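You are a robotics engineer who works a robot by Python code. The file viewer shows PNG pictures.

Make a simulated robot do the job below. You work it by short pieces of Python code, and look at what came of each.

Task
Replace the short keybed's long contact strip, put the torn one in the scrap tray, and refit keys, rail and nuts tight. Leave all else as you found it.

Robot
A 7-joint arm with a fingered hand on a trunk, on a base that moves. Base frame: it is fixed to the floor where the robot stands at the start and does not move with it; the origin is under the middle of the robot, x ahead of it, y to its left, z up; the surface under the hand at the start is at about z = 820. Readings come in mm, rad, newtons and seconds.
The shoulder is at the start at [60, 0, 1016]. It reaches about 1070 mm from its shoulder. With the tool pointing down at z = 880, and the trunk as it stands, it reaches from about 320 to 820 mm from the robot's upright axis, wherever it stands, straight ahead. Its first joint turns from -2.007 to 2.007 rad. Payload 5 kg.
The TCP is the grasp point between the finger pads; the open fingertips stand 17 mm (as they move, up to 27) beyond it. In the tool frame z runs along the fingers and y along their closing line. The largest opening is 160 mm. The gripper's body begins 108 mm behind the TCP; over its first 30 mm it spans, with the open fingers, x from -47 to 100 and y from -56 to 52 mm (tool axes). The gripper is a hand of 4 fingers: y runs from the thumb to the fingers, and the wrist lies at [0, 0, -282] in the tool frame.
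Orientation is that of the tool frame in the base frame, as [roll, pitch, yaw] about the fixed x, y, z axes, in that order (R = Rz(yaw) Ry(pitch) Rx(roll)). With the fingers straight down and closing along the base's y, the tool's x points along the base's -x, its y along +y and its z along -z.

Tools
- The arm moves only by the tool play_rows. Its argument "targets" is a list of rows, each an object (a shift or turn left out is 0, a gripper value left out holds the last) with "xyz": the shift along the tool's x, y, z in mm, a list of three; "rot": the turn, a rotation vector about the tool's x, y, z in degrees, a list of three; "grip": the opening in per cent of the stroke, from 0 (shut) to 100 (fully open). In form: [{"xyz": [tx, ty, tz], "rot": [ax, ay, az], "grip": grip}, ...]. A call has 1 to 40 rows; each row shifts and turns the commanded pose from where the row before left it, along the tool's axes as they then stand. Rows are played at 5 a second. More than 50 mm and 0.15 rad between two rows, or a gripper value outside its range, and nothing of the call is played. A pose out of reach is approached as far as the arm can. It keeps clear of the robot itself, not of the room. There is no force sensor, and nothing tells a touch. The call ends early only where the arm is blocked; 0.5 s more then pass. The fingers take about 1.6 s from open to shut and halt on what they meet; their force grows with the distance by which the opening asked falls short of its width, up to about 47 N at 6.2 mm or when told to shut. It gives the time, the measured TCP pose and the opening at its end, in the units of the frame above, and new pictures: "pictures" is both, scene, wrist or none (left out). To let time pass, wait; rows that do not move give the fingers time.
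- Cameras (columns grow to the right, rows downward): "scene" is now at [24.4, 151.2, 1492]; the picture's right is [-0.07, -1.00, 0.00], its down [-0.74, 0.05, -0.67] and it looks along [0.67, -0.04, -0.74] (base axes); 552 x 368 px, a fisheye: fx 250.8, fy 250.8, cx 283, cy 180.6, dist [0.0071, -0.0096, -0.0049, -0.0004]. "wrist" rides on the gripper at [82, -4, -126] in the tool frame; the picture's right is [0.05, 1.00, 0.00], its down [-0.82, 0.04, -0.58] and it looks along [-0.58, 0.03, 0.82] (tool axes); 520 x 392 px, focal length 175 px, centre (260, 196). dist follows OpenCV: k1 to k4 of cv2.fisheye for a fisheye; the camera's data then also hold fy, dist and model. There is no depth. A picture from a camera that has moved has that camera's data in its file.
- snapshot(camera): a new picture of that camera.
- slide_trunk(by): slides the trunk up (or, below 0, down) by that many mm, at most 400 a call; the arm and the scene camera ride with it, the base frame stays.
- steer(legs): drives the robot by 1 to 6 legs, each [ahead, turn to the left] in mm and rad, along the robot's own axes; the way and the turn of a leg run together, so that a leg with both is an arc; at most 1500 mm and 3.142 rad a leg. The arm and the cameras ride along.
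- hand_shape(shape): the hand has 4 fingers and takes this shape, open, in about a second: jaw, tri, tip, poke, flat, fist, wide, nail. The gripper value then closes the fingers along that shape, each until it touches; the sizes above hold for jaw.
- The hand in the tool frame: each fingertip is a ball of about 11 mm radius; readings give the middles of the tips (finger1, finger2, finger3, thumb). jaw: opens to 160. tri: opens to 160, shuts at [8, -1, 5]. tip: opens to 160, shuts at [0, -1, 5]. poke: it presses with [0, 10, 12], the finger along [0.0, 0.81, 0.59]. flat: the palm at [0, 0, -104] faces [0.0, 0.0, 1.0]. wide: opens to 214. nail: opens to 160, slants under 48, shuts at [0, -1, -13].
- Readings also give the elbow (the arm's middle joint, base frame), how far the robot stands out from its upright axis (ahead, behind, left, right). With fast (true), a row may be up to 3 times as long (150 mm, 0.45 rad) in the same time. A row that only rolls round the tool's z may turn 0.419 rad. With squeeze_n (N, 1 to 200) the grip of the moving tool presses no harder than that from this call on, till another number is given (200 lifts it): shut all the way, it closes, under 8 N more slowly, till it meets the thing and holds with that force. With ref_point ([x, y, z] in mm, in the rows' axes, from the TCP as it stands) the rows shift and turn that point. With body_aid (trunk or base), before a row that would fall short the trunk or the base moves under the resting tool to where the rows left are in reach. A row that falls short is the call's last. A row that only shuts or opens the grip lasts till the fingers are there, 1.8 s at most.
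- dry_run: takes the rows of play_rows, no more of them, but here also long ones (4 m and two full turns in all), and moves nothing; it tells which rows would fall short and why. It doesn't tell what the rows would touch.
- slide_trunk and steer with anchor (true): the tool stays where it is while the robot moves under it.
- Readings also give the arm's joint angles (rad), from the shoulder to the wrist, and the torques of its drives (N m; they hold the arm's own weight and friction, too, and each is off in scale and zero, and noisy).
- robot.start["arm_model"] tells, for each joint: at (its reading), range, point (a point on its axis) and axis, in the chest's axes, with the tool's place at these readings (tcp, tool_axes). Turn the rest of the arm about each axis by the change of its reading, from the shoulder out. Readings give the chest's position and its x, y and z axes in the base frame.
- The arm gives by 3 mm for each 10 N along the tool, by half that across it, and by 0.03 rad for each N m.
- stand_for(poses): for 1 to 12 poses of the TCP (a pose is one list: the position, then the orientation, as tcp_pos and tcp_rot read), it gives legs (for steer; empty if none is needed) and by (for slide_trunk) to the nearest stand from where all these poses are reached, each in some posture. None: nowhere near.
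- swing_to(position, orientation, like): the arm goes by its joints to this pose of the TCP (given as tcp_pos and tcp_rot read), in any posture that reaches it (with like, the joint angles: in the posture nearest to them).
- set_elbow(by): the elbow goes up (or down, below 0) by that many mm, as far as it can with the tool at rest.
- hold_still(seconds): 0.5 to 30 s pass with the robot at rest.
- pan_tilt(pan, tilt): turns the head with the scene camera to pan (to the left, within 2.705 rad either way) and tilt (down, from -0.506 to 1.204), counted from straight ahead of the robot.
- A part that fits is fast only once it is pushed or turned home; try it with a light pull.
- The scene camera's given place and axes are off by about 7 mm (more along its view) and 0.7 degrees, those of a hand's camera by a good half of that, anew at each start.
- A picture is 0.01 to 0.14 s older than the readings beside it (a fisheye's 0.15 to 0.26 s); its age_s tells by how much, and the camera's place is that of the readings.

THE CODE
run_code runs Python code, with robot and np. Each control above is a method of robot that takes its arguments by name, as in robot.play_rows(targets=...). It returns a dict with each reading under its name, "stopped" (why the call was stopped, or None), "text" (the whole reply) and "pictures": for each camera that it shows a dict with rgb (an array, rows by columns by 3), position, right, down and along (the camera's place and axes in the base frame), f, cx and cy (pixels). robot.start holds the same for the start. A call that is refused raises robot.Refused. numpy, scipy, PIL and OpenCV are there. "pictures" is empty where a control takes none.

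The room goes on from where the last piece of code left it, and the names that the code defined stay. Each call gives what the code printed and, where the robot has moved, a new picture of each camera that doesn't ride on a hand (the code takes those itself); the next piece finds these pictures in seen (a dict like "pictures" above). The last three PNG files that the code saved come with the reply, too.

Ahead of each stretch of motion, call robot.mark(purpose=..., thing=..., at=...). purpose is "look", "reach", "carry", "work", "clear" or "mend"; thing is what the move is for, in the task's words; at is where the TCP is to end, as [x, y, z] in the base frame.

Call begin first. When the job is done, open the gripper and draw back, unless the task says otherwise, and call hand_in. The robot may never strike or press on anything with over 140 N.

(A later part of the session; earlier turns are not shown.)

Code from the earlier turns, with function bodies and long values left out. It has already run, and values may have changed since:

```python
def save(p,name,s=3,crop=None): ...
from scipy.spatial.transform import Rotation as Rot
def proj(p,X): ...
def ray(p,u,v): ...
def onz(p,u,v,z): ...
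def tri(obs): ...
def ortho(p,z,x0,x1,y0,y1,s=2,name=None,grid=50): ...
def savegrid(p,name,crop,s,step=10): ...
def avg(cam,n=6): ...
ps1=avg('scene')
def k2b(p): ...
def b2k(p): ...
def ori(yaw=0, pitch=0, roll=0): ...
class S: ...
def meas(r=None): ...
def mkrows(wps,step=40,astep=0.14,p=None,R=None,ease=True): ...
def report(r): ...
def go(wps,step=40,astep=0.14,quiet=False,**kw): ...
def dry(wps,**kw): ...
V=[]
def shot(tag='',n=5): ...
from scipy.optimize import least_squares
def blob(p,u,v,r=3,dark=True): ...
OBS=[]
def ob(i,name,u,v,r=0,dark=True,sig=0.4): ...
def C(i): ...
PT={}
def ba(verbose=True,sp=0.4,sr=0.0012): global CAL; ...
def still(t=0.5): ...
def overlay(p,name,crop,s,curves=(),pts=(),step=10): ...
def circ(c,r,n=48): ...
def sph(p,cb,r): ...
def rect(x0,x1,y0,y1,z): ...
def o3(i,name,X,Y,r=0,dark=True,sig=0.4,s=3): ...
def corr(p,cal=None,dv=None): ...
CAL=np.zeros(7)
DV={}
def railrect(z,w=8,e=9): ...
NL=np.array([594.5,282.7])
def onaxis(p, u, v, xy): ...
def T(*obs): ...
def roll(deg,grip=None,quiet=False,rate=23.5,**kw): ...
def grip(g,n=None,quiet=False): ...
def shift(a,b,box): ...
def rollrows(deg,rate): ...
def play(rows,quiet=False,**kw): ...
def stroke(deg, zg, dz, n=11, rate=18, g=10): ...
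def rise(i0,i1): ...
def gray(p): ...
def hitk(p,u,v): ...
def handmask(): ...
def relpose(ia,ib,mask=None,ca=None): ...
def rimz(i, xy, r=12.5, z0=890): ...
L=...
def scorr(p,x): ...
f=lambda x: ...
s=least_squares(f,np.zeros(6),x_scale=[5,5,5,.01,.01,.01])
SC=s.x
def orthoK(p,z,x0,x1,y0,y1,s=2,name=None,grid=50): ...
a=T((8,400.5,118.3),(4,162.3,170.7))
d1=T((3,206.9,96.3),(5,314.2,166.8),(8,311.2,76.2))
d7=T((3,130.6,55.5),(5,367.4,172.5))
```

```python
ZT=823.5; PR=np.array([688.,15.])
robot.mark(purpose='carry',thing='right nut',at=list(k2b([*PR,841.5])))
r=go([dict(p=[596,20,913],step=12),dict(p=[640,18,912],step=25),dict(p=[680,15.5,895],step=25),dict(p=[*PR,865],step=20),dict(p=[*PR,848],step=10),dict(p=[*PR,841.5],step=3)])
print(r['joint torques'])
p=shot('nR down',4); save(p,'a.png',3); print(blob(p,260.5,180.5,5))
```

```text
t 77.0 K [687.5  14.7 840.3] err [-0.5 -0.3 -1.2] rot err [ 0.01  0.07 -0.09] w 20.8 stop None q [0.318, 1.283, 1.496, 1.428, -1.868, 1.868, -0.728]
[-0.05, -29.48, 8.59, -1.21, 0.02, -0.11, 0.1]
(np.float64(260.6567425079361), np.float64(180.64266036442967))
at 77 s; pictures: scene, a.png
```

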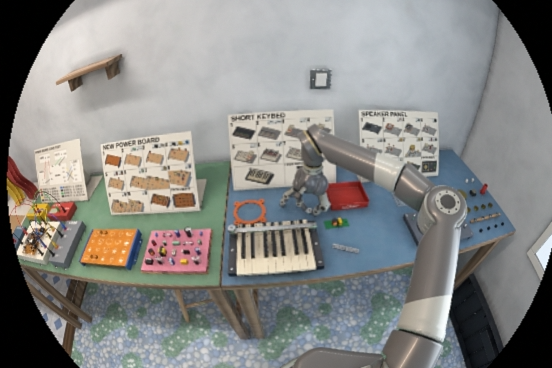

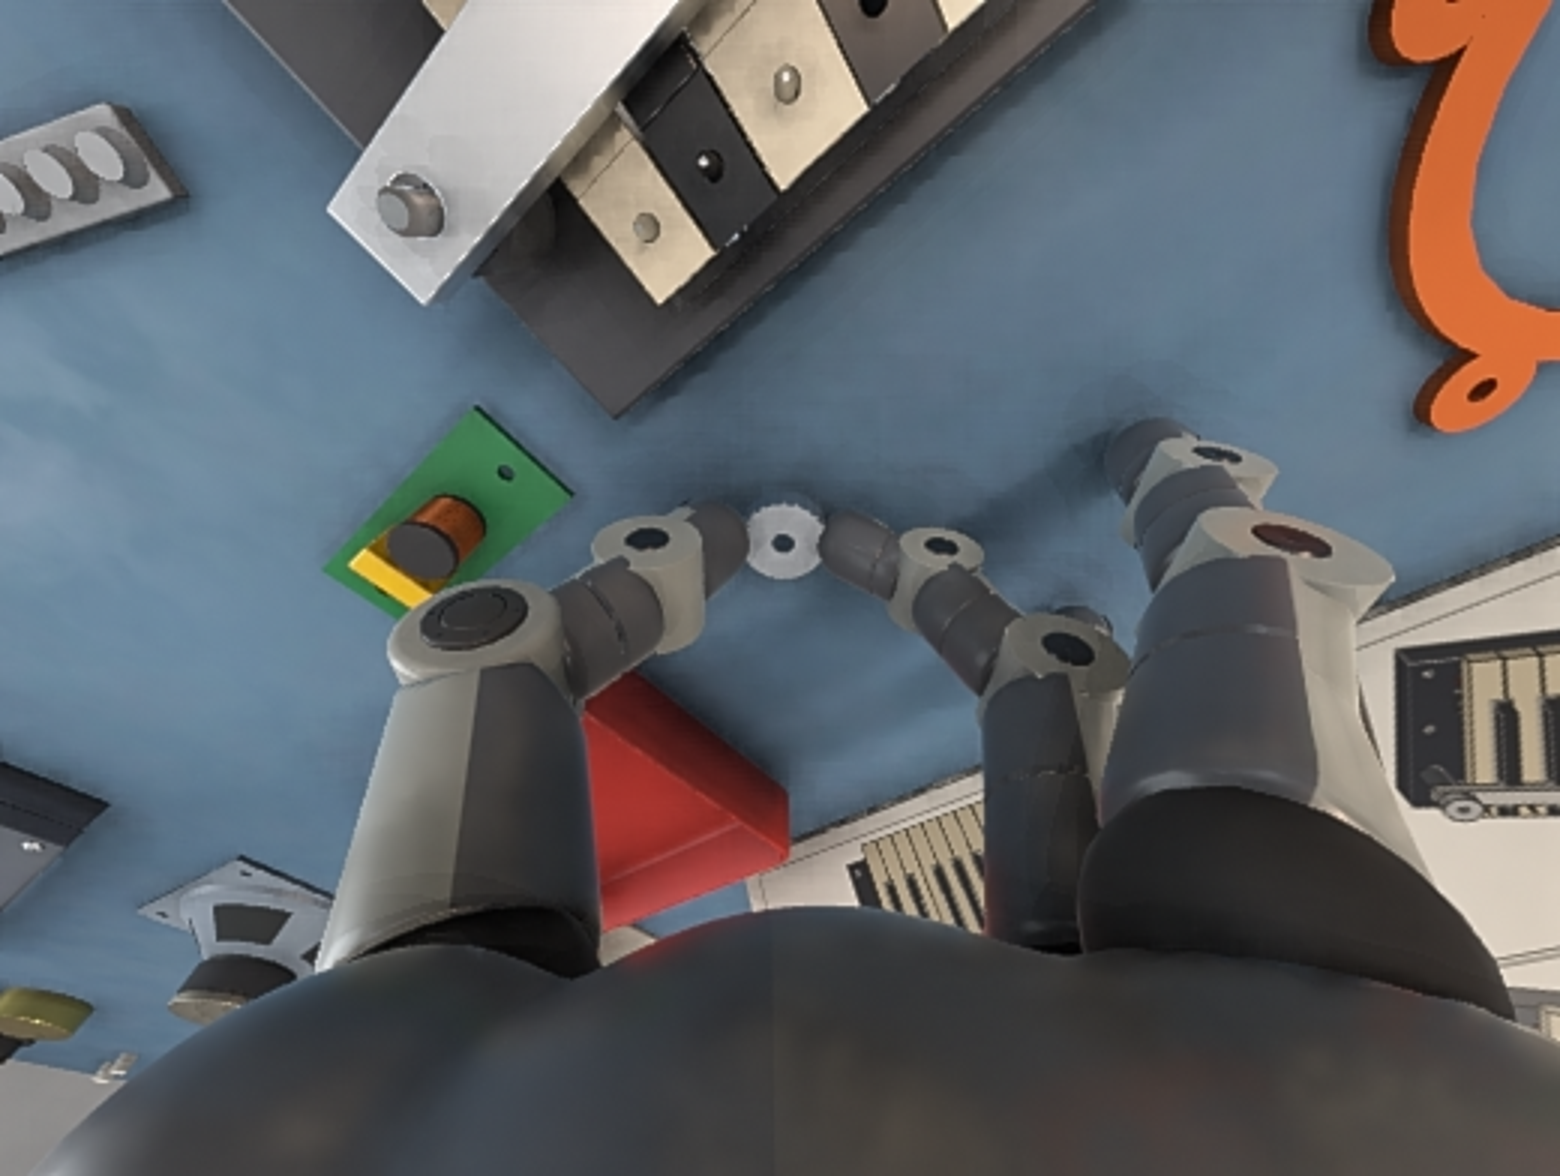

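```python
iPR=len(V)-1
robot.mark(purpose='clear',thing='right nut',at=list(k2b([*PR,890])))
grip(24); p=shot('nR rel',3); print(blob(p,260.5,180.5,5))
robot.mark(purpose='reach',thing='left nut',at=list(k2b([*NL,893])))
r=go([dict(p=[*PR,865],step=12),dict(p=[680,45,915],R=ori(-55)),dict(p=[630,200,930],R=ori(-110)),dict(p=[*NL,920],R=ori(-150))])
p=shot('nL hover',6); save(p,'a.png',3); savegrid(V[1],'b.png',(380,20,520,180),8); savegrid(V[0],'c.png',(305,60,450,190),8)
```

```text
t 78.5 K [687.7  14.6 840.8] err [-0.3 -0.4 -0.7] rot err [-0.03  0.02 -0.09] w 37.1 stop None q [0.318, 1.283, 1.496, 1.428, -1.868, 1.868, -0.728]
   tips [-0.5, 28.6, 7.0] [-0.7, -31.8, 4.3] tq [-0.42, -28.91, 8.86, -1.64, 0.02, -0.11, 0.25]
(np.float64(261.93631689124123), np.float64(179.35545916416558))
t 82.2 K [594.  282.5 919.6] err [-0.5 -0.2 -0.4] rot err [-0.21  0.08 -0.27] w 37.1 stop None q [-0.129, 1.288, 1.689, 1.408, -2.056, 2.154, 1.524]
at 82 s; pictures: scene, a.png, b.png, c.png
```

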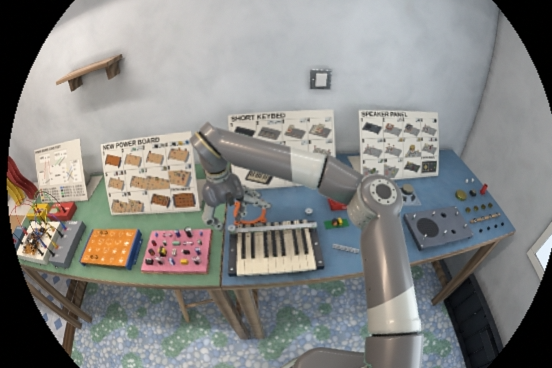

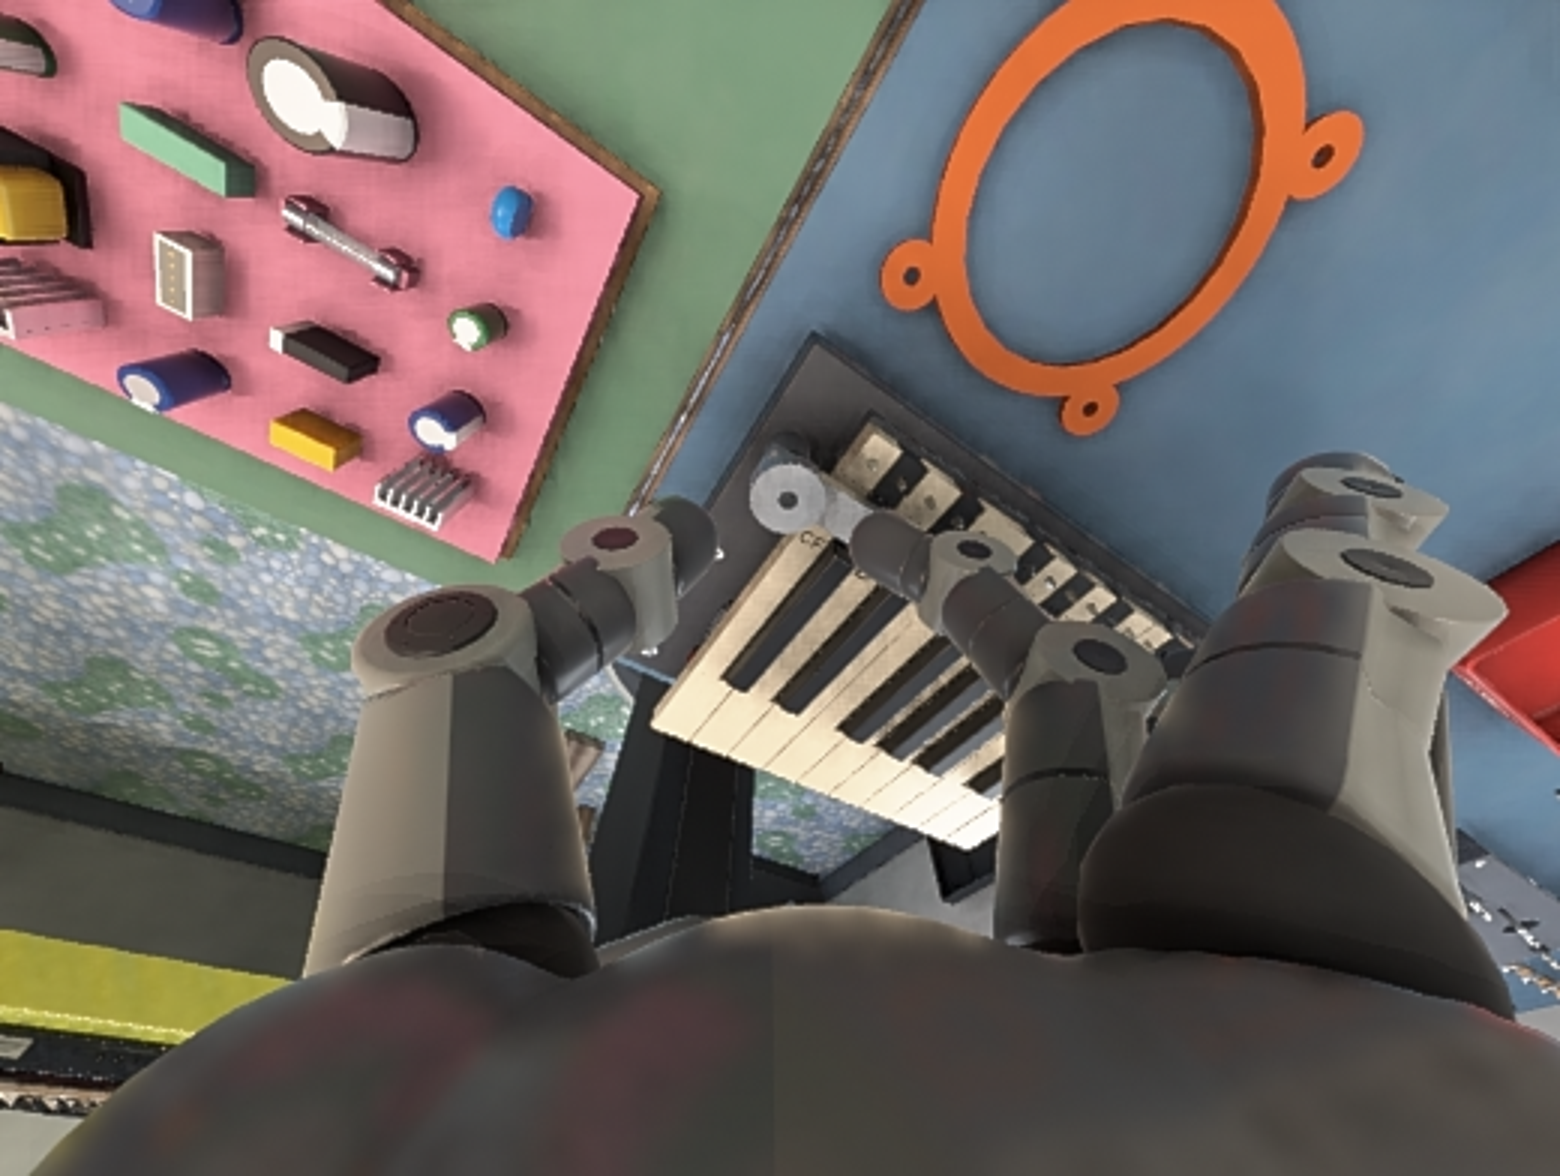

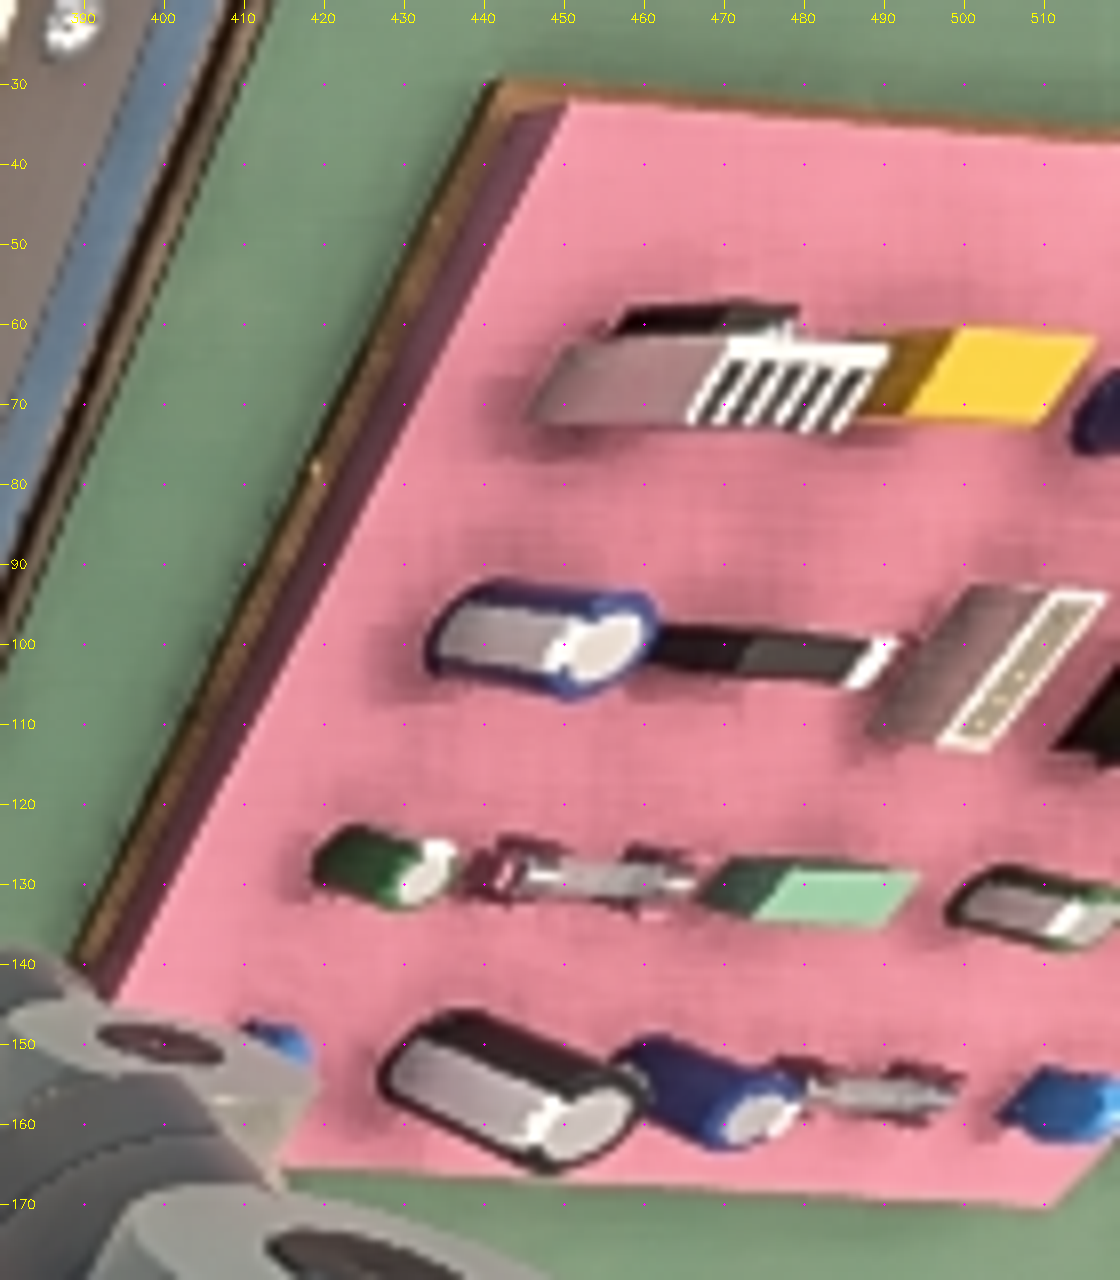

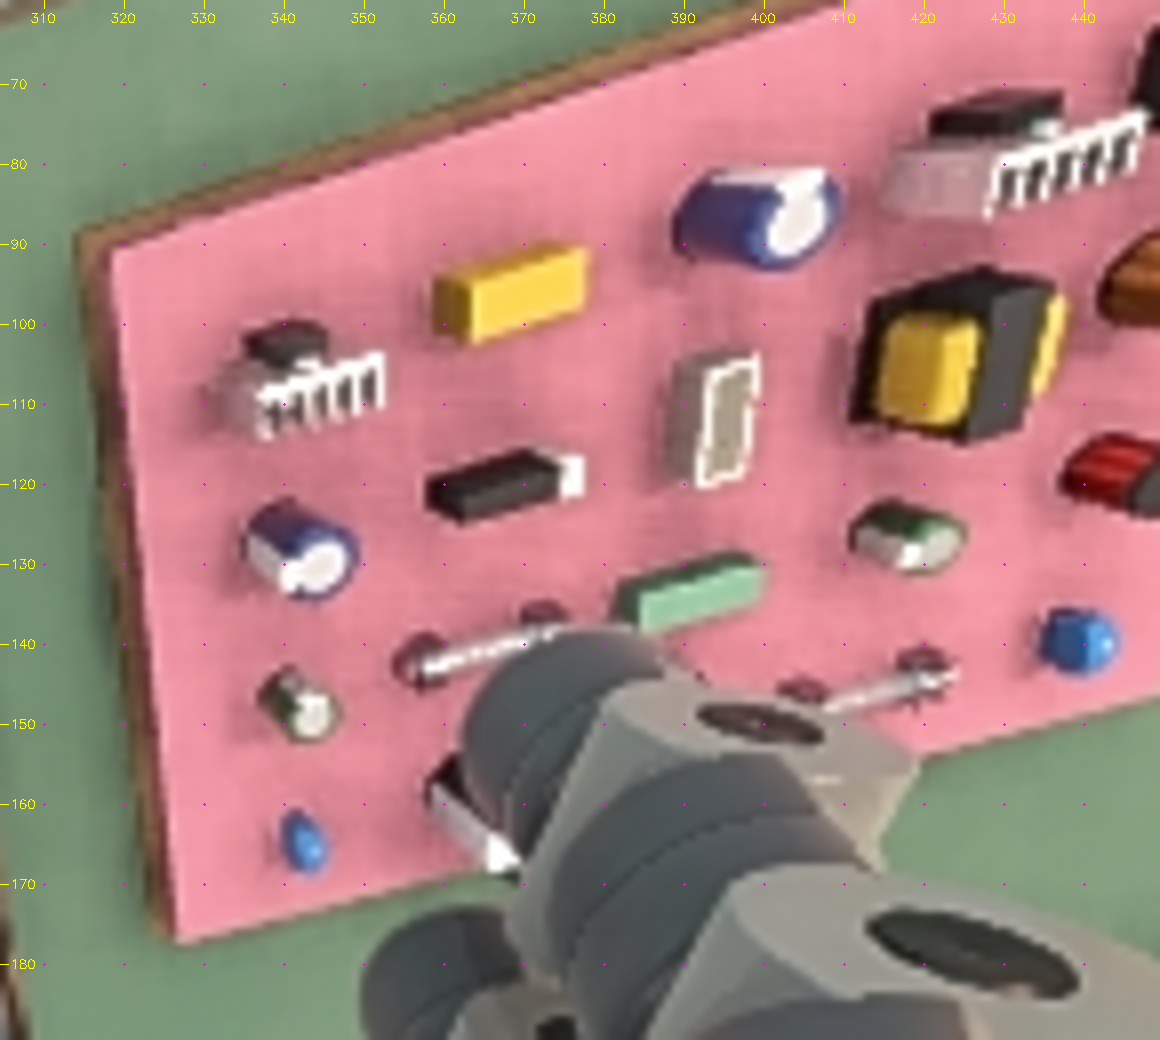

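```python
i=len(V)-1
o3(i,'nutL',788,499,4); o3(i,'r2',911,275,4); o3(i,'r1',1090,409,4); o3(i,'r4',1323,155,5)
o3(iPR,'g1',506,472,4); o3(iPR,'r4',1482,390,6)
DVkeep=dict(DV); ba(verbose=['nutR','nutL','r1','r2'],sp=0.6,sr=0.002)
print('black cap'); T((i,97,31.5),(1,452,160.3))
print('blue cap'); T((i,143.7,143),(1,454.5,100),(0,344,130))
print('green cap'); T((i,155.7,109.5),(1,432,128.3),(0,343.5,148.8))
print('heatsink'); T((i,135.5,167.7),(1,478.3,67.7),(0,344.5,109))
```

```text
cal [-4.15 -0.05 -2.41] [-0.21 -0.21  0.1 ] 0.0023 sd [0.6  0.42 1.42] [0.11 0.09 0.1 ] cost 16.8 55
nutL [594.7 282.1 888.1] [0.5 0.5 1.6] [(0, (0.1, -0.1)), (1, (-0.5, 0.1)), (3, (0.0, 0.0)), (5, (-0.1, 0.2)), (20, (-0.2, -0.0))]
nutR [593.1  20.2 888.7] [0.3 0.3 1.7] [(1, (-0.1, 0.2)), (3, (-0.0, -0.3)), (4, (0.0, -0.0)), (5, (-0.1, -0.1)), (6, (0.2, 0.3))]
r1 [672.1 181.7 826.3] [0.4 0.5 1.7] [(0, (-0.1, -0.1)), (1, (0.0, -0.0)), (3, (0.1, -0.0)), (5, (-0.0, -0.0)), (8, (0.1, -0.1)), (20, (0.1, -0.0))]
r2 [668.7 275.6 826.3] [0.5 0.6 1.7] [(0, (-0.2, -0.2)), (1, (0.1, 0.1)), (5, (0.1, 0.0)), (8, (0.1, 0.1)), (20, (0.1, -0.1))]
black cap
[613.8 440.6 868.6] [(1.0, -0.1), (0.6, -0.1)]
blue cap
[537.3 397.  859.4] [(0.5, 0.3), (-0.3, 0.2), (0.4, -0.2)]
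green cap
[574.7 397.3 851.5] [(0.1, 0.3), (-0.3, 0.4), (0.1, -0.2)]
heatsink
[503.4 397.9 862.6] [(0.2, 0.4), (-0.8, 0.1), (0.6, -0.0)]
at 82 s; pictures: none, as the robot has not moved
```

```python
NL=np.array([594.7,282.2]); NR=np.array([593.1,20.3])
r=go([dict(p=[*NL,900],step=10),dict(p=[*NL,892.5],step=4)])
robot.mark(purpose='work',thing='left nut',at=list(k2b([*NL,892.5])))
r=play([{'grip':10},{},{'rot':[0,0,-4]},{'rot':[0,0,-7]},{'rot':[0,0,-7]},{'rot':[0,0,-7]}],squeeze_n=24); print(r['fingertips'],r['joint torques'])
p=shot('nL a',3); overlay(C(-1),'a.png',(215,140,305,210),10,[circ([*NL,888.5],12.5)])
if r['width']>17 and np.linalg.norm((meas()[0]-S.p)[:2])<3:
    r=play(rollrows(200,18),squeeze_n=11); print(r['fingertips'],r['joint torques'])
    p=shot('nL b',5); iL=len(V)-1; overlay(C(-1),'b.png',(215,140,305,210),10,[circ([*NL,889.1],12.5)]); save(p,'c.png',2)
```

```text
t 83.4 K [593.9 283.3 890.8] err [-0.8  1.1 -1.7] rot err [-0.14  0.05  0.02] w 37.1 stop None q [-0.122, 1.328, 1.672, 1.44, -2.063, 2.107, 1.559]
t 85.4 K [594.8 283.1 892.3] err [ 0.1  0.9 -0.2] rot err [ 0.1  -0.25 -0.17] w 23.7 stop None q [-0.113, 1.297, 1.641, 1.447, -2.002, 2.056, 1.148]
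[[30.2, 98.6, 3.2], [-0.1, 18.4, 4.1], [-29.9, 98.9, 2.6], [0.2, -20.9, 2.8]] [-1.15, -26.64, 7.54, -0.57, 1.02, 0.3, 0.15]
t 88.4 K [594.  281.  893.3] err [-0.7 -1.2  0.8] rot err [ 0.09 -0.12  0.32] w 24.3 stop None q [-0.113, 1.145, 1.473, 1.447, -1.726, 1.855, -2.299]
[[30.3, 95.5, 4.1], [-0.1, 18.4, 4.1], [-30.4, 93.4, 4.4], [0.3, -22.1, 3.3]] [-1.14, -26.18, 7.21, -1.8, 0.43, -0.12, 0.21]
at 88 s; pictures: scene, a.png, b.png, c.png
```

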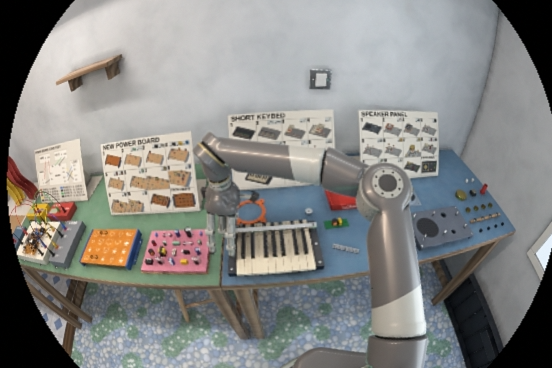

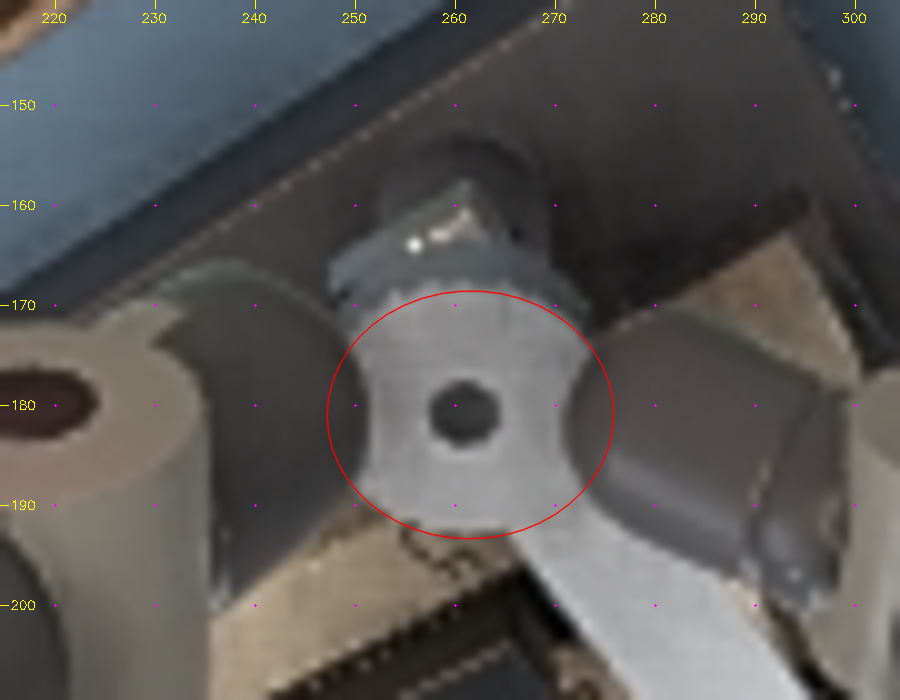

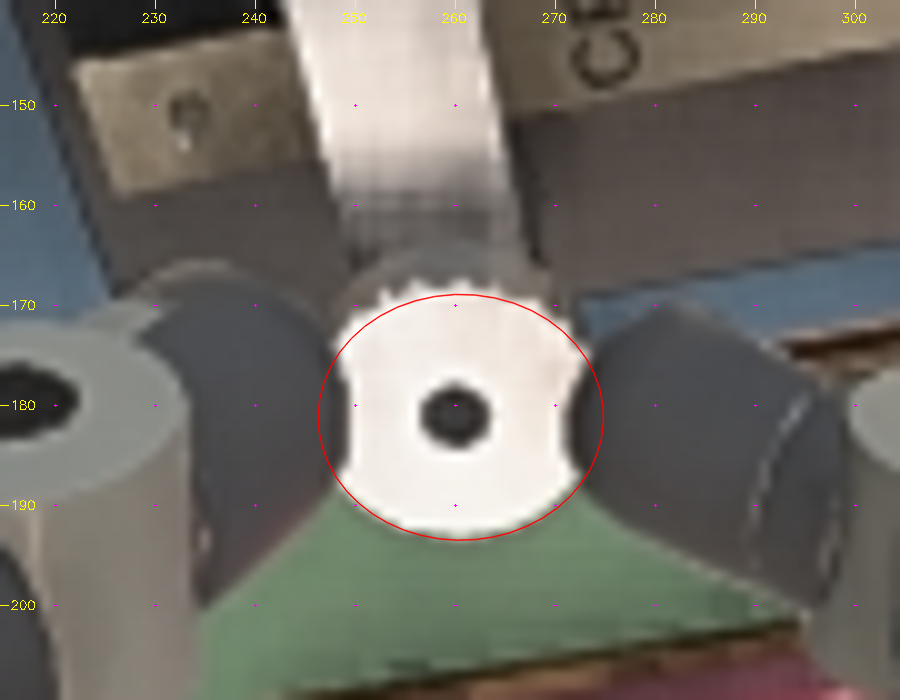

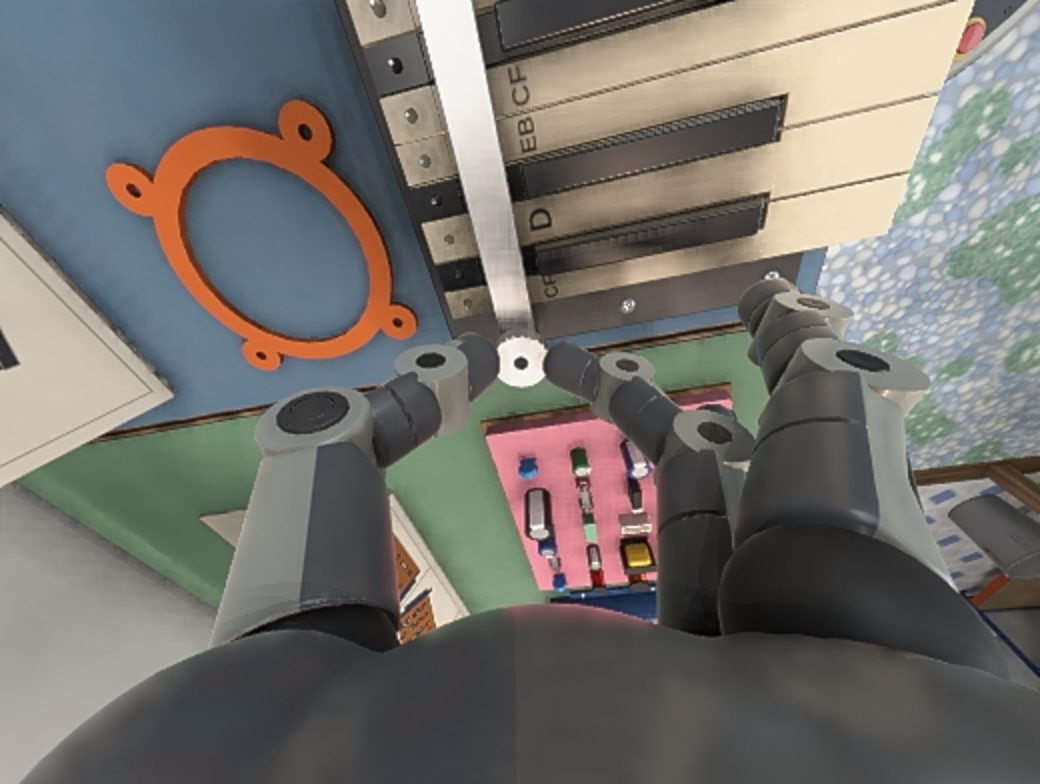

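```python
o3(iL,'r1',305,131,5,s=2); o3(iL,'r4',133,189,5,s=2); o3(iL,'r2',398,323,3,s=2); o3(iL,'r3',260,356,3,s=2); o3(iL,'scrML',628,305,s=2)
def pnp(i,pts,sp=0.8,sr=0.003):
    X=np.array([a for a,b in pts]); U=np.array([b for a,b in pts])
    f=lambda d:np.r_[(proj(corr(V[i],CAL,d),X)-U).ravel()/0.25,d[:3]/sp,d[3:]/sr]
    s=least_squares(f,np.zeros(6),loss='soft_l1',x_scale=[1,1,1,.005,.005,.005]); DV[i]=s.x; return b2k(s.x[:3]),np.degrees(b2k(s.x[3:])),(s.fun[:-6]*0.25).round(1)
print(pnp(iL,[(PT[o[1]],o[2:4]) for o in OBS if o[0]==iL]))
ztop,h=rimz(iL,NL,z0=889); print(ztop,h)
def handmask():
    m=np.full((392,520),255,np.uint8); m[160:,:]=0; m[135:,365:]=0; m[150:,235:290]=0; return m
for k in range(6):
    r=stroke(225,ztop+3.3,2.6); shot('nL s',4); i=len(V)-1
    q=relpose(iL,i); z,h=rimz(i,NL,z0=ztop+1); print(q,z,h,r['fingertips'][1],r['fingertips'][3])
    jump=z-ztop; ztop=z
    if jump>1.05 or jump<0.2 or r['width']<17: break
overlay(C(-1),'b.png',(215,140,305,210),12,[circ([*NL,ztop],12.5)])
```

```text
(array([-0.49,  0.39, -0.39]), array([-0.01,  0.13, -0.02]), array([-0. ,  0.4, -0.1, -0.1, -0.2, -0.1,  0.2, -0.1,  0.1,  0. ]))
888.47 [594.53 282.24 888.2 ]
t 100.5 K [594.9 282.6 893.5] err [ 0.2  0.4 -0.9] rot err [0.01 0.03 0.09] w 22.1 stop None q [-0.117, 1.14, 1.471, 1.44, -1.721, 1.861, -2.3]
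(203, np.float64(0.4913596576812793)) 889.13 [594.47 282.25 889.04] [0.0, 19.0, 4.3] [0.3, -22.1, 3.3]
t 112.6 K [594.3 282.6 894.5] err [-0.4  0.4 -0.5] rot err [ 0.11 -0.24  0.32] w 23.4 stop None q [-0.115, 1.134, 1.47, 1.443, -1.716, 1.855, -2.304]
(201, np.float64(0.6408707806043595)) 889.8 [594.52 282.24 889.54] [0.0, 19.0, 4.3] [0.3, -22.1, 3.3]
t 124.7 K [595.  282.  893.4] err [ 0.3 -0.2 -2.3] rot err [ 0.03 -0.1   0.32] w 18.0 stop None q [-0.117, 1.136, 1.47, 1.442, -1.719, 1.859, -2.304]
(204, np.float64(0.36492523695709167)) 890.26 [594.64 282.21 890.18] [-0.1, 20.0, 7.1] [-1.3, -20.9, 3.5]
t 132.5 K [594.9 282.8 894.8] err [ 0.2  0.6 -1.4] rot err [ 0.14 -0.13  0.43] w 20.0 stop None q [-0.115, 1.136, 1.468, 1.443, -1.716, 1.852, -2.302]
(202, np.float64(0.5885610690833403)) 891.2 [594.62 282.22 890.86] [-0.1, 20.0, 7.1] [0.5, -22.1, 3.9]
t 140.6 K [595.5 283.2 894.9] err [ 0.8  1.  -2.2] rot err [0.09 0.13 0.55] w 21.6 stop None q [-0.115, 1.131, 1.463, 1.442, -1.705, 1.85, -2.307]
(204, np.float64(0.4766401204698525)) 891.89 [594.54 282.23 891.48] [0.4, 18.9, 3.5] [0.5, -22.1, 3.9]
t 148.7 K [595.7 283.6 896.3] err [ 1.   1.4 -1.5] rot err [0.19 0.04 0.26] w 19.0 stop None q [-0.117, 1.131, 1.466, 1.438, -1.709, 1.857, -2.306]
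(202, np.float64(0.4377420230200358)) 893.18 [594.54 282.23 892.39] [-0.6, 19.1, 5.9] [-0.2, -22.6, 4.1]
at 149 s; pictures: scene, b.png
```

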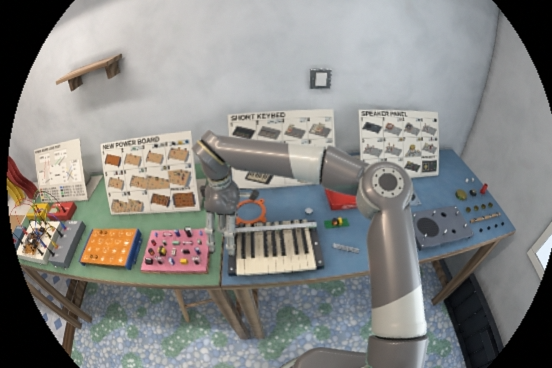

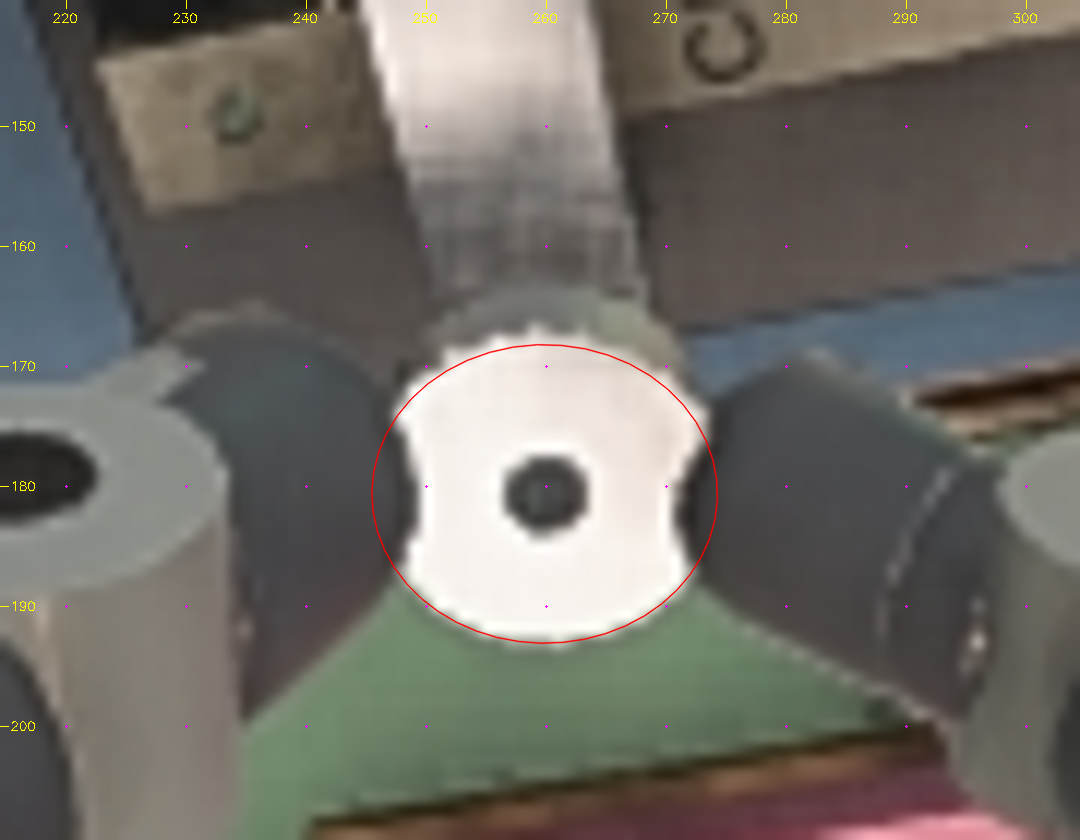

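```python
print(b2k(S.p))
r=play([{'rot':[0,0,-6]},{'rot':[0,0,-6],'xyz':[0,0,-1]},{'rot':[0,0,-3],'xyz':[0,0,-1]}]); print(r['fingertips'],r['joint torques'])
shot('nL pull',4); i=len(V)-1
print(blob(V[i],260,180.7,5),blob(V[i-1],260,180.7,5))
save(V[i],'c.png',2); overlay(C(-1),'b.png',(215,140,305,210),12,[circ([*NL,ztop],12.5)])
```

```text
[594.7  282.2  897.79]
t 149.6 K [594.4 282.1 899.5] err [-0.3 -0.1 -0.3] rot err [-0.06  0.21  0.44] w 19.0 stop None q [-0.12, 1.11, 1.447, 1.435, -1.679, 1.843, -2.574]
[[30.0, 95.4, 4.2], [-0.6, 19.1, 5.9], [-30.8, 95.3, 4.9], [-0.2, -22.6, 4.1]] [-0.96, -28.05, 7.41, -2.76, 0.23, -0.01, 0.27]
(np.float64(260.0078301912531), np.float64(180.74763320874143)) (np.float64(260.0376252219654), np.float64(180.75097558954175))
at 150 s; pictures: scene, c.png, b.png
```

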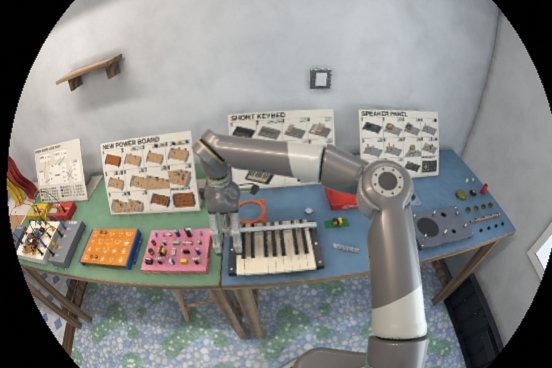

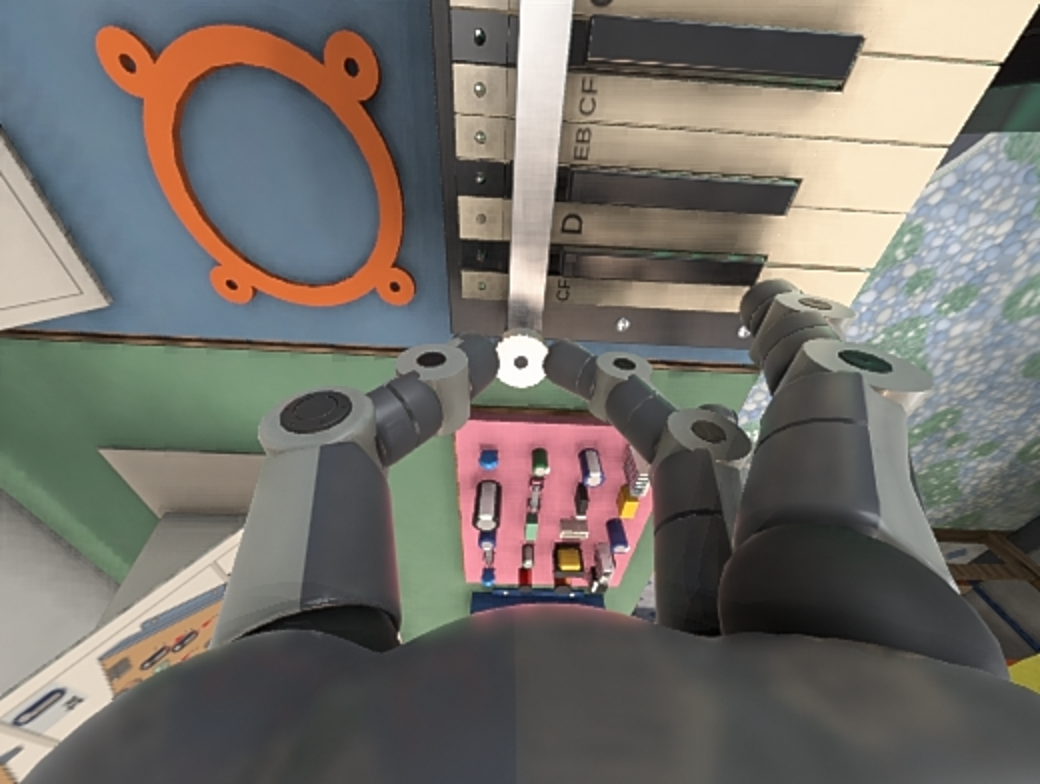

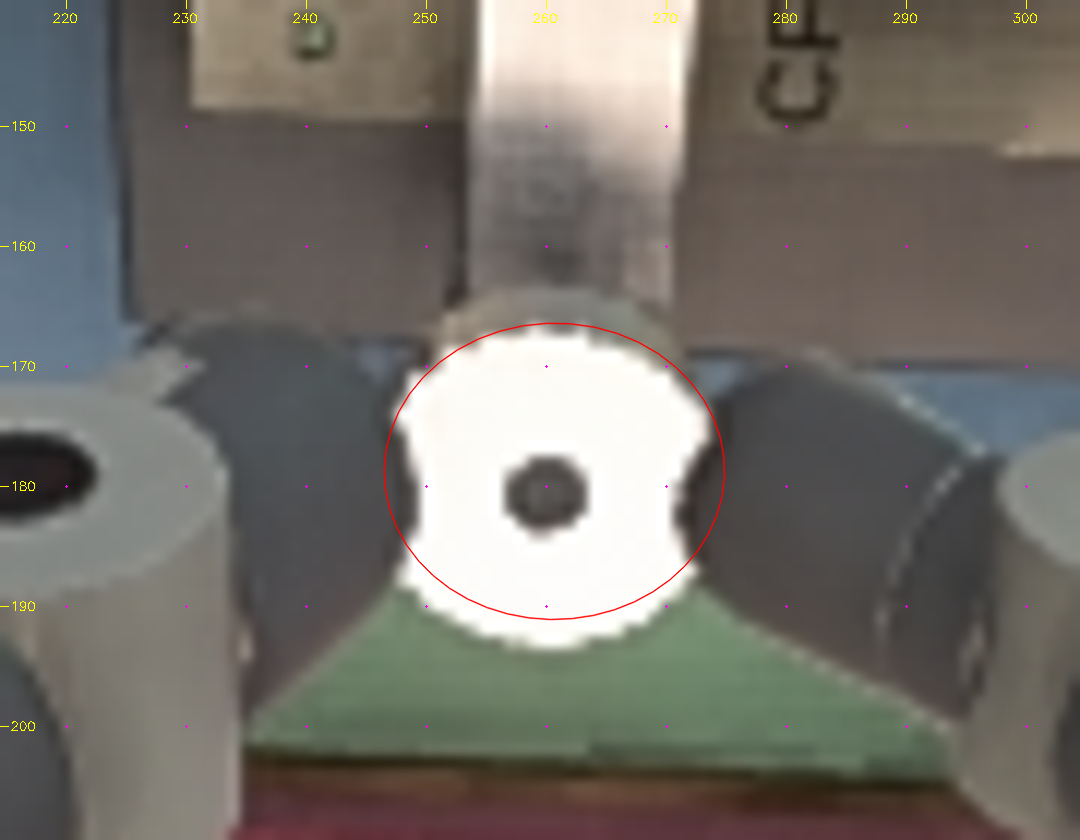

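```python
PL=np.array([452.,-75.]); iFreeL=len(V)-1
robot.mark(purpose='carry',thing='left nut',at=list(k2b([*PL,840])))
r=go([dict(p=[*NL,904],step=3),dict(p=[590,272,918],step=14,R=ori(85)),dict(p=[540,190,922],R=ori(80),step=35)])
p=shot('over keys',6); iOK=len(V)-1; save(p,'a.png',3); print(blob(p,260,180.7,5))
```

```text
t 151.5 K [538.5 189.2 920.6] err [-1.5 -0.8 -1.4] rot err [0.06 0.02 0.19] w 19.0 stop None q [0.197, 1.068, 1.616, 1.758, -1.649, 1.84, -2.347]
(np.float64(260.0050965472687), np.float64(180.74716459694204))
at 151 s; pictures: scene, a.png
```

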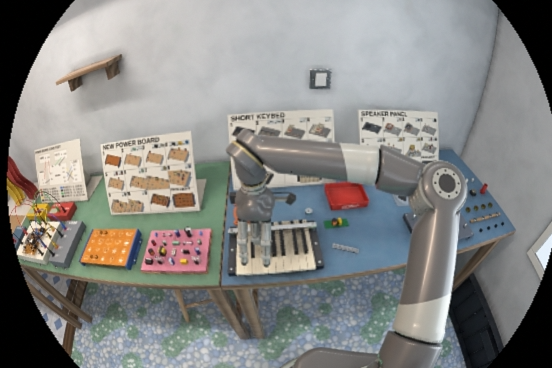

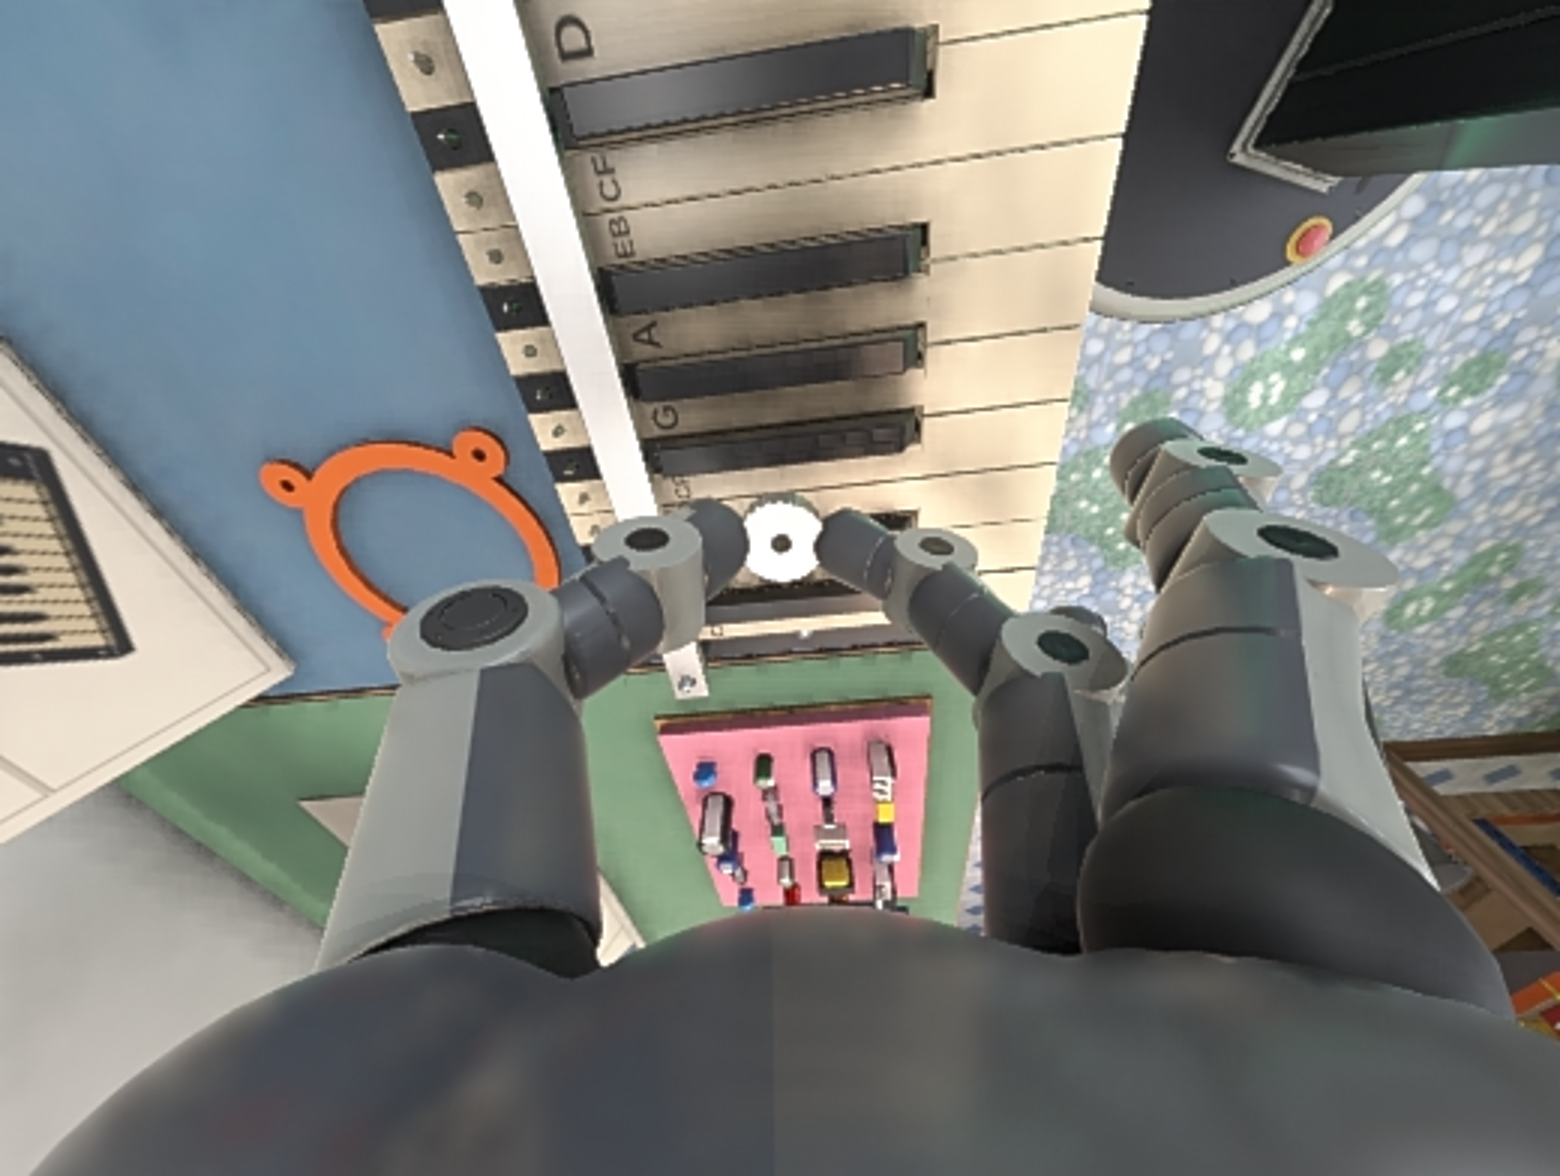

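```python
w=[dict(p=[470,0,915],R=ori(75),step=42),dict(p=[455,-60,895],step=35),dict(p=[*PL,865],step=20),dict(p=[*PL,847],step=10),dict(p=[*PL,840],step=3)]
r=go(w); print(r['joint torques'])
p=shot('nL down',4); iPL=len(V)-1; print(blob(p,260,180.7,5))
robot.mark(purpose='clear',thing='left nut',at=list(k2b([*PL,890])))
grip(24); p=shot('nL rel',3); print(blob(p,260.5,180.5,5)); save(p,'a.png',3)
```

```text
t 154.5 K [453.5 -75.7 838.7] err [ 1.5 -0.7 -1.3] rot err [-0.17  0.01  0.26] w 19.0 stop None q [0.967, 1.192, 1.684, 2.231, -1.731, 1.717, -2.508]
[-0.16, -18.0, 7.4, -1.49, 0.05, -0.08, 0.28]
(np.float64(259.885260843123), np.float64(180.71281322137654))
t 156.0 K [453.4 -75.7 839.1] err [ 1.4 -0.7 -0.9] rot err [-0.2  -0.1   0.26] w 37.5 stop None q [0.967, 1.192, 1.686, 2.231, -1.731, 1.717, -2.508]
   tips [-0.1, 28.5, 7.0] [0.1, -30.9, 3.6] tq [-0.72, -17.78, 8.02, -2.23, 0.07, 0.0, 0.17]
(np.float64(260.0423948360265), np.float64(180.27952172594547))
at 156 s; pictures: scene, a.png
```

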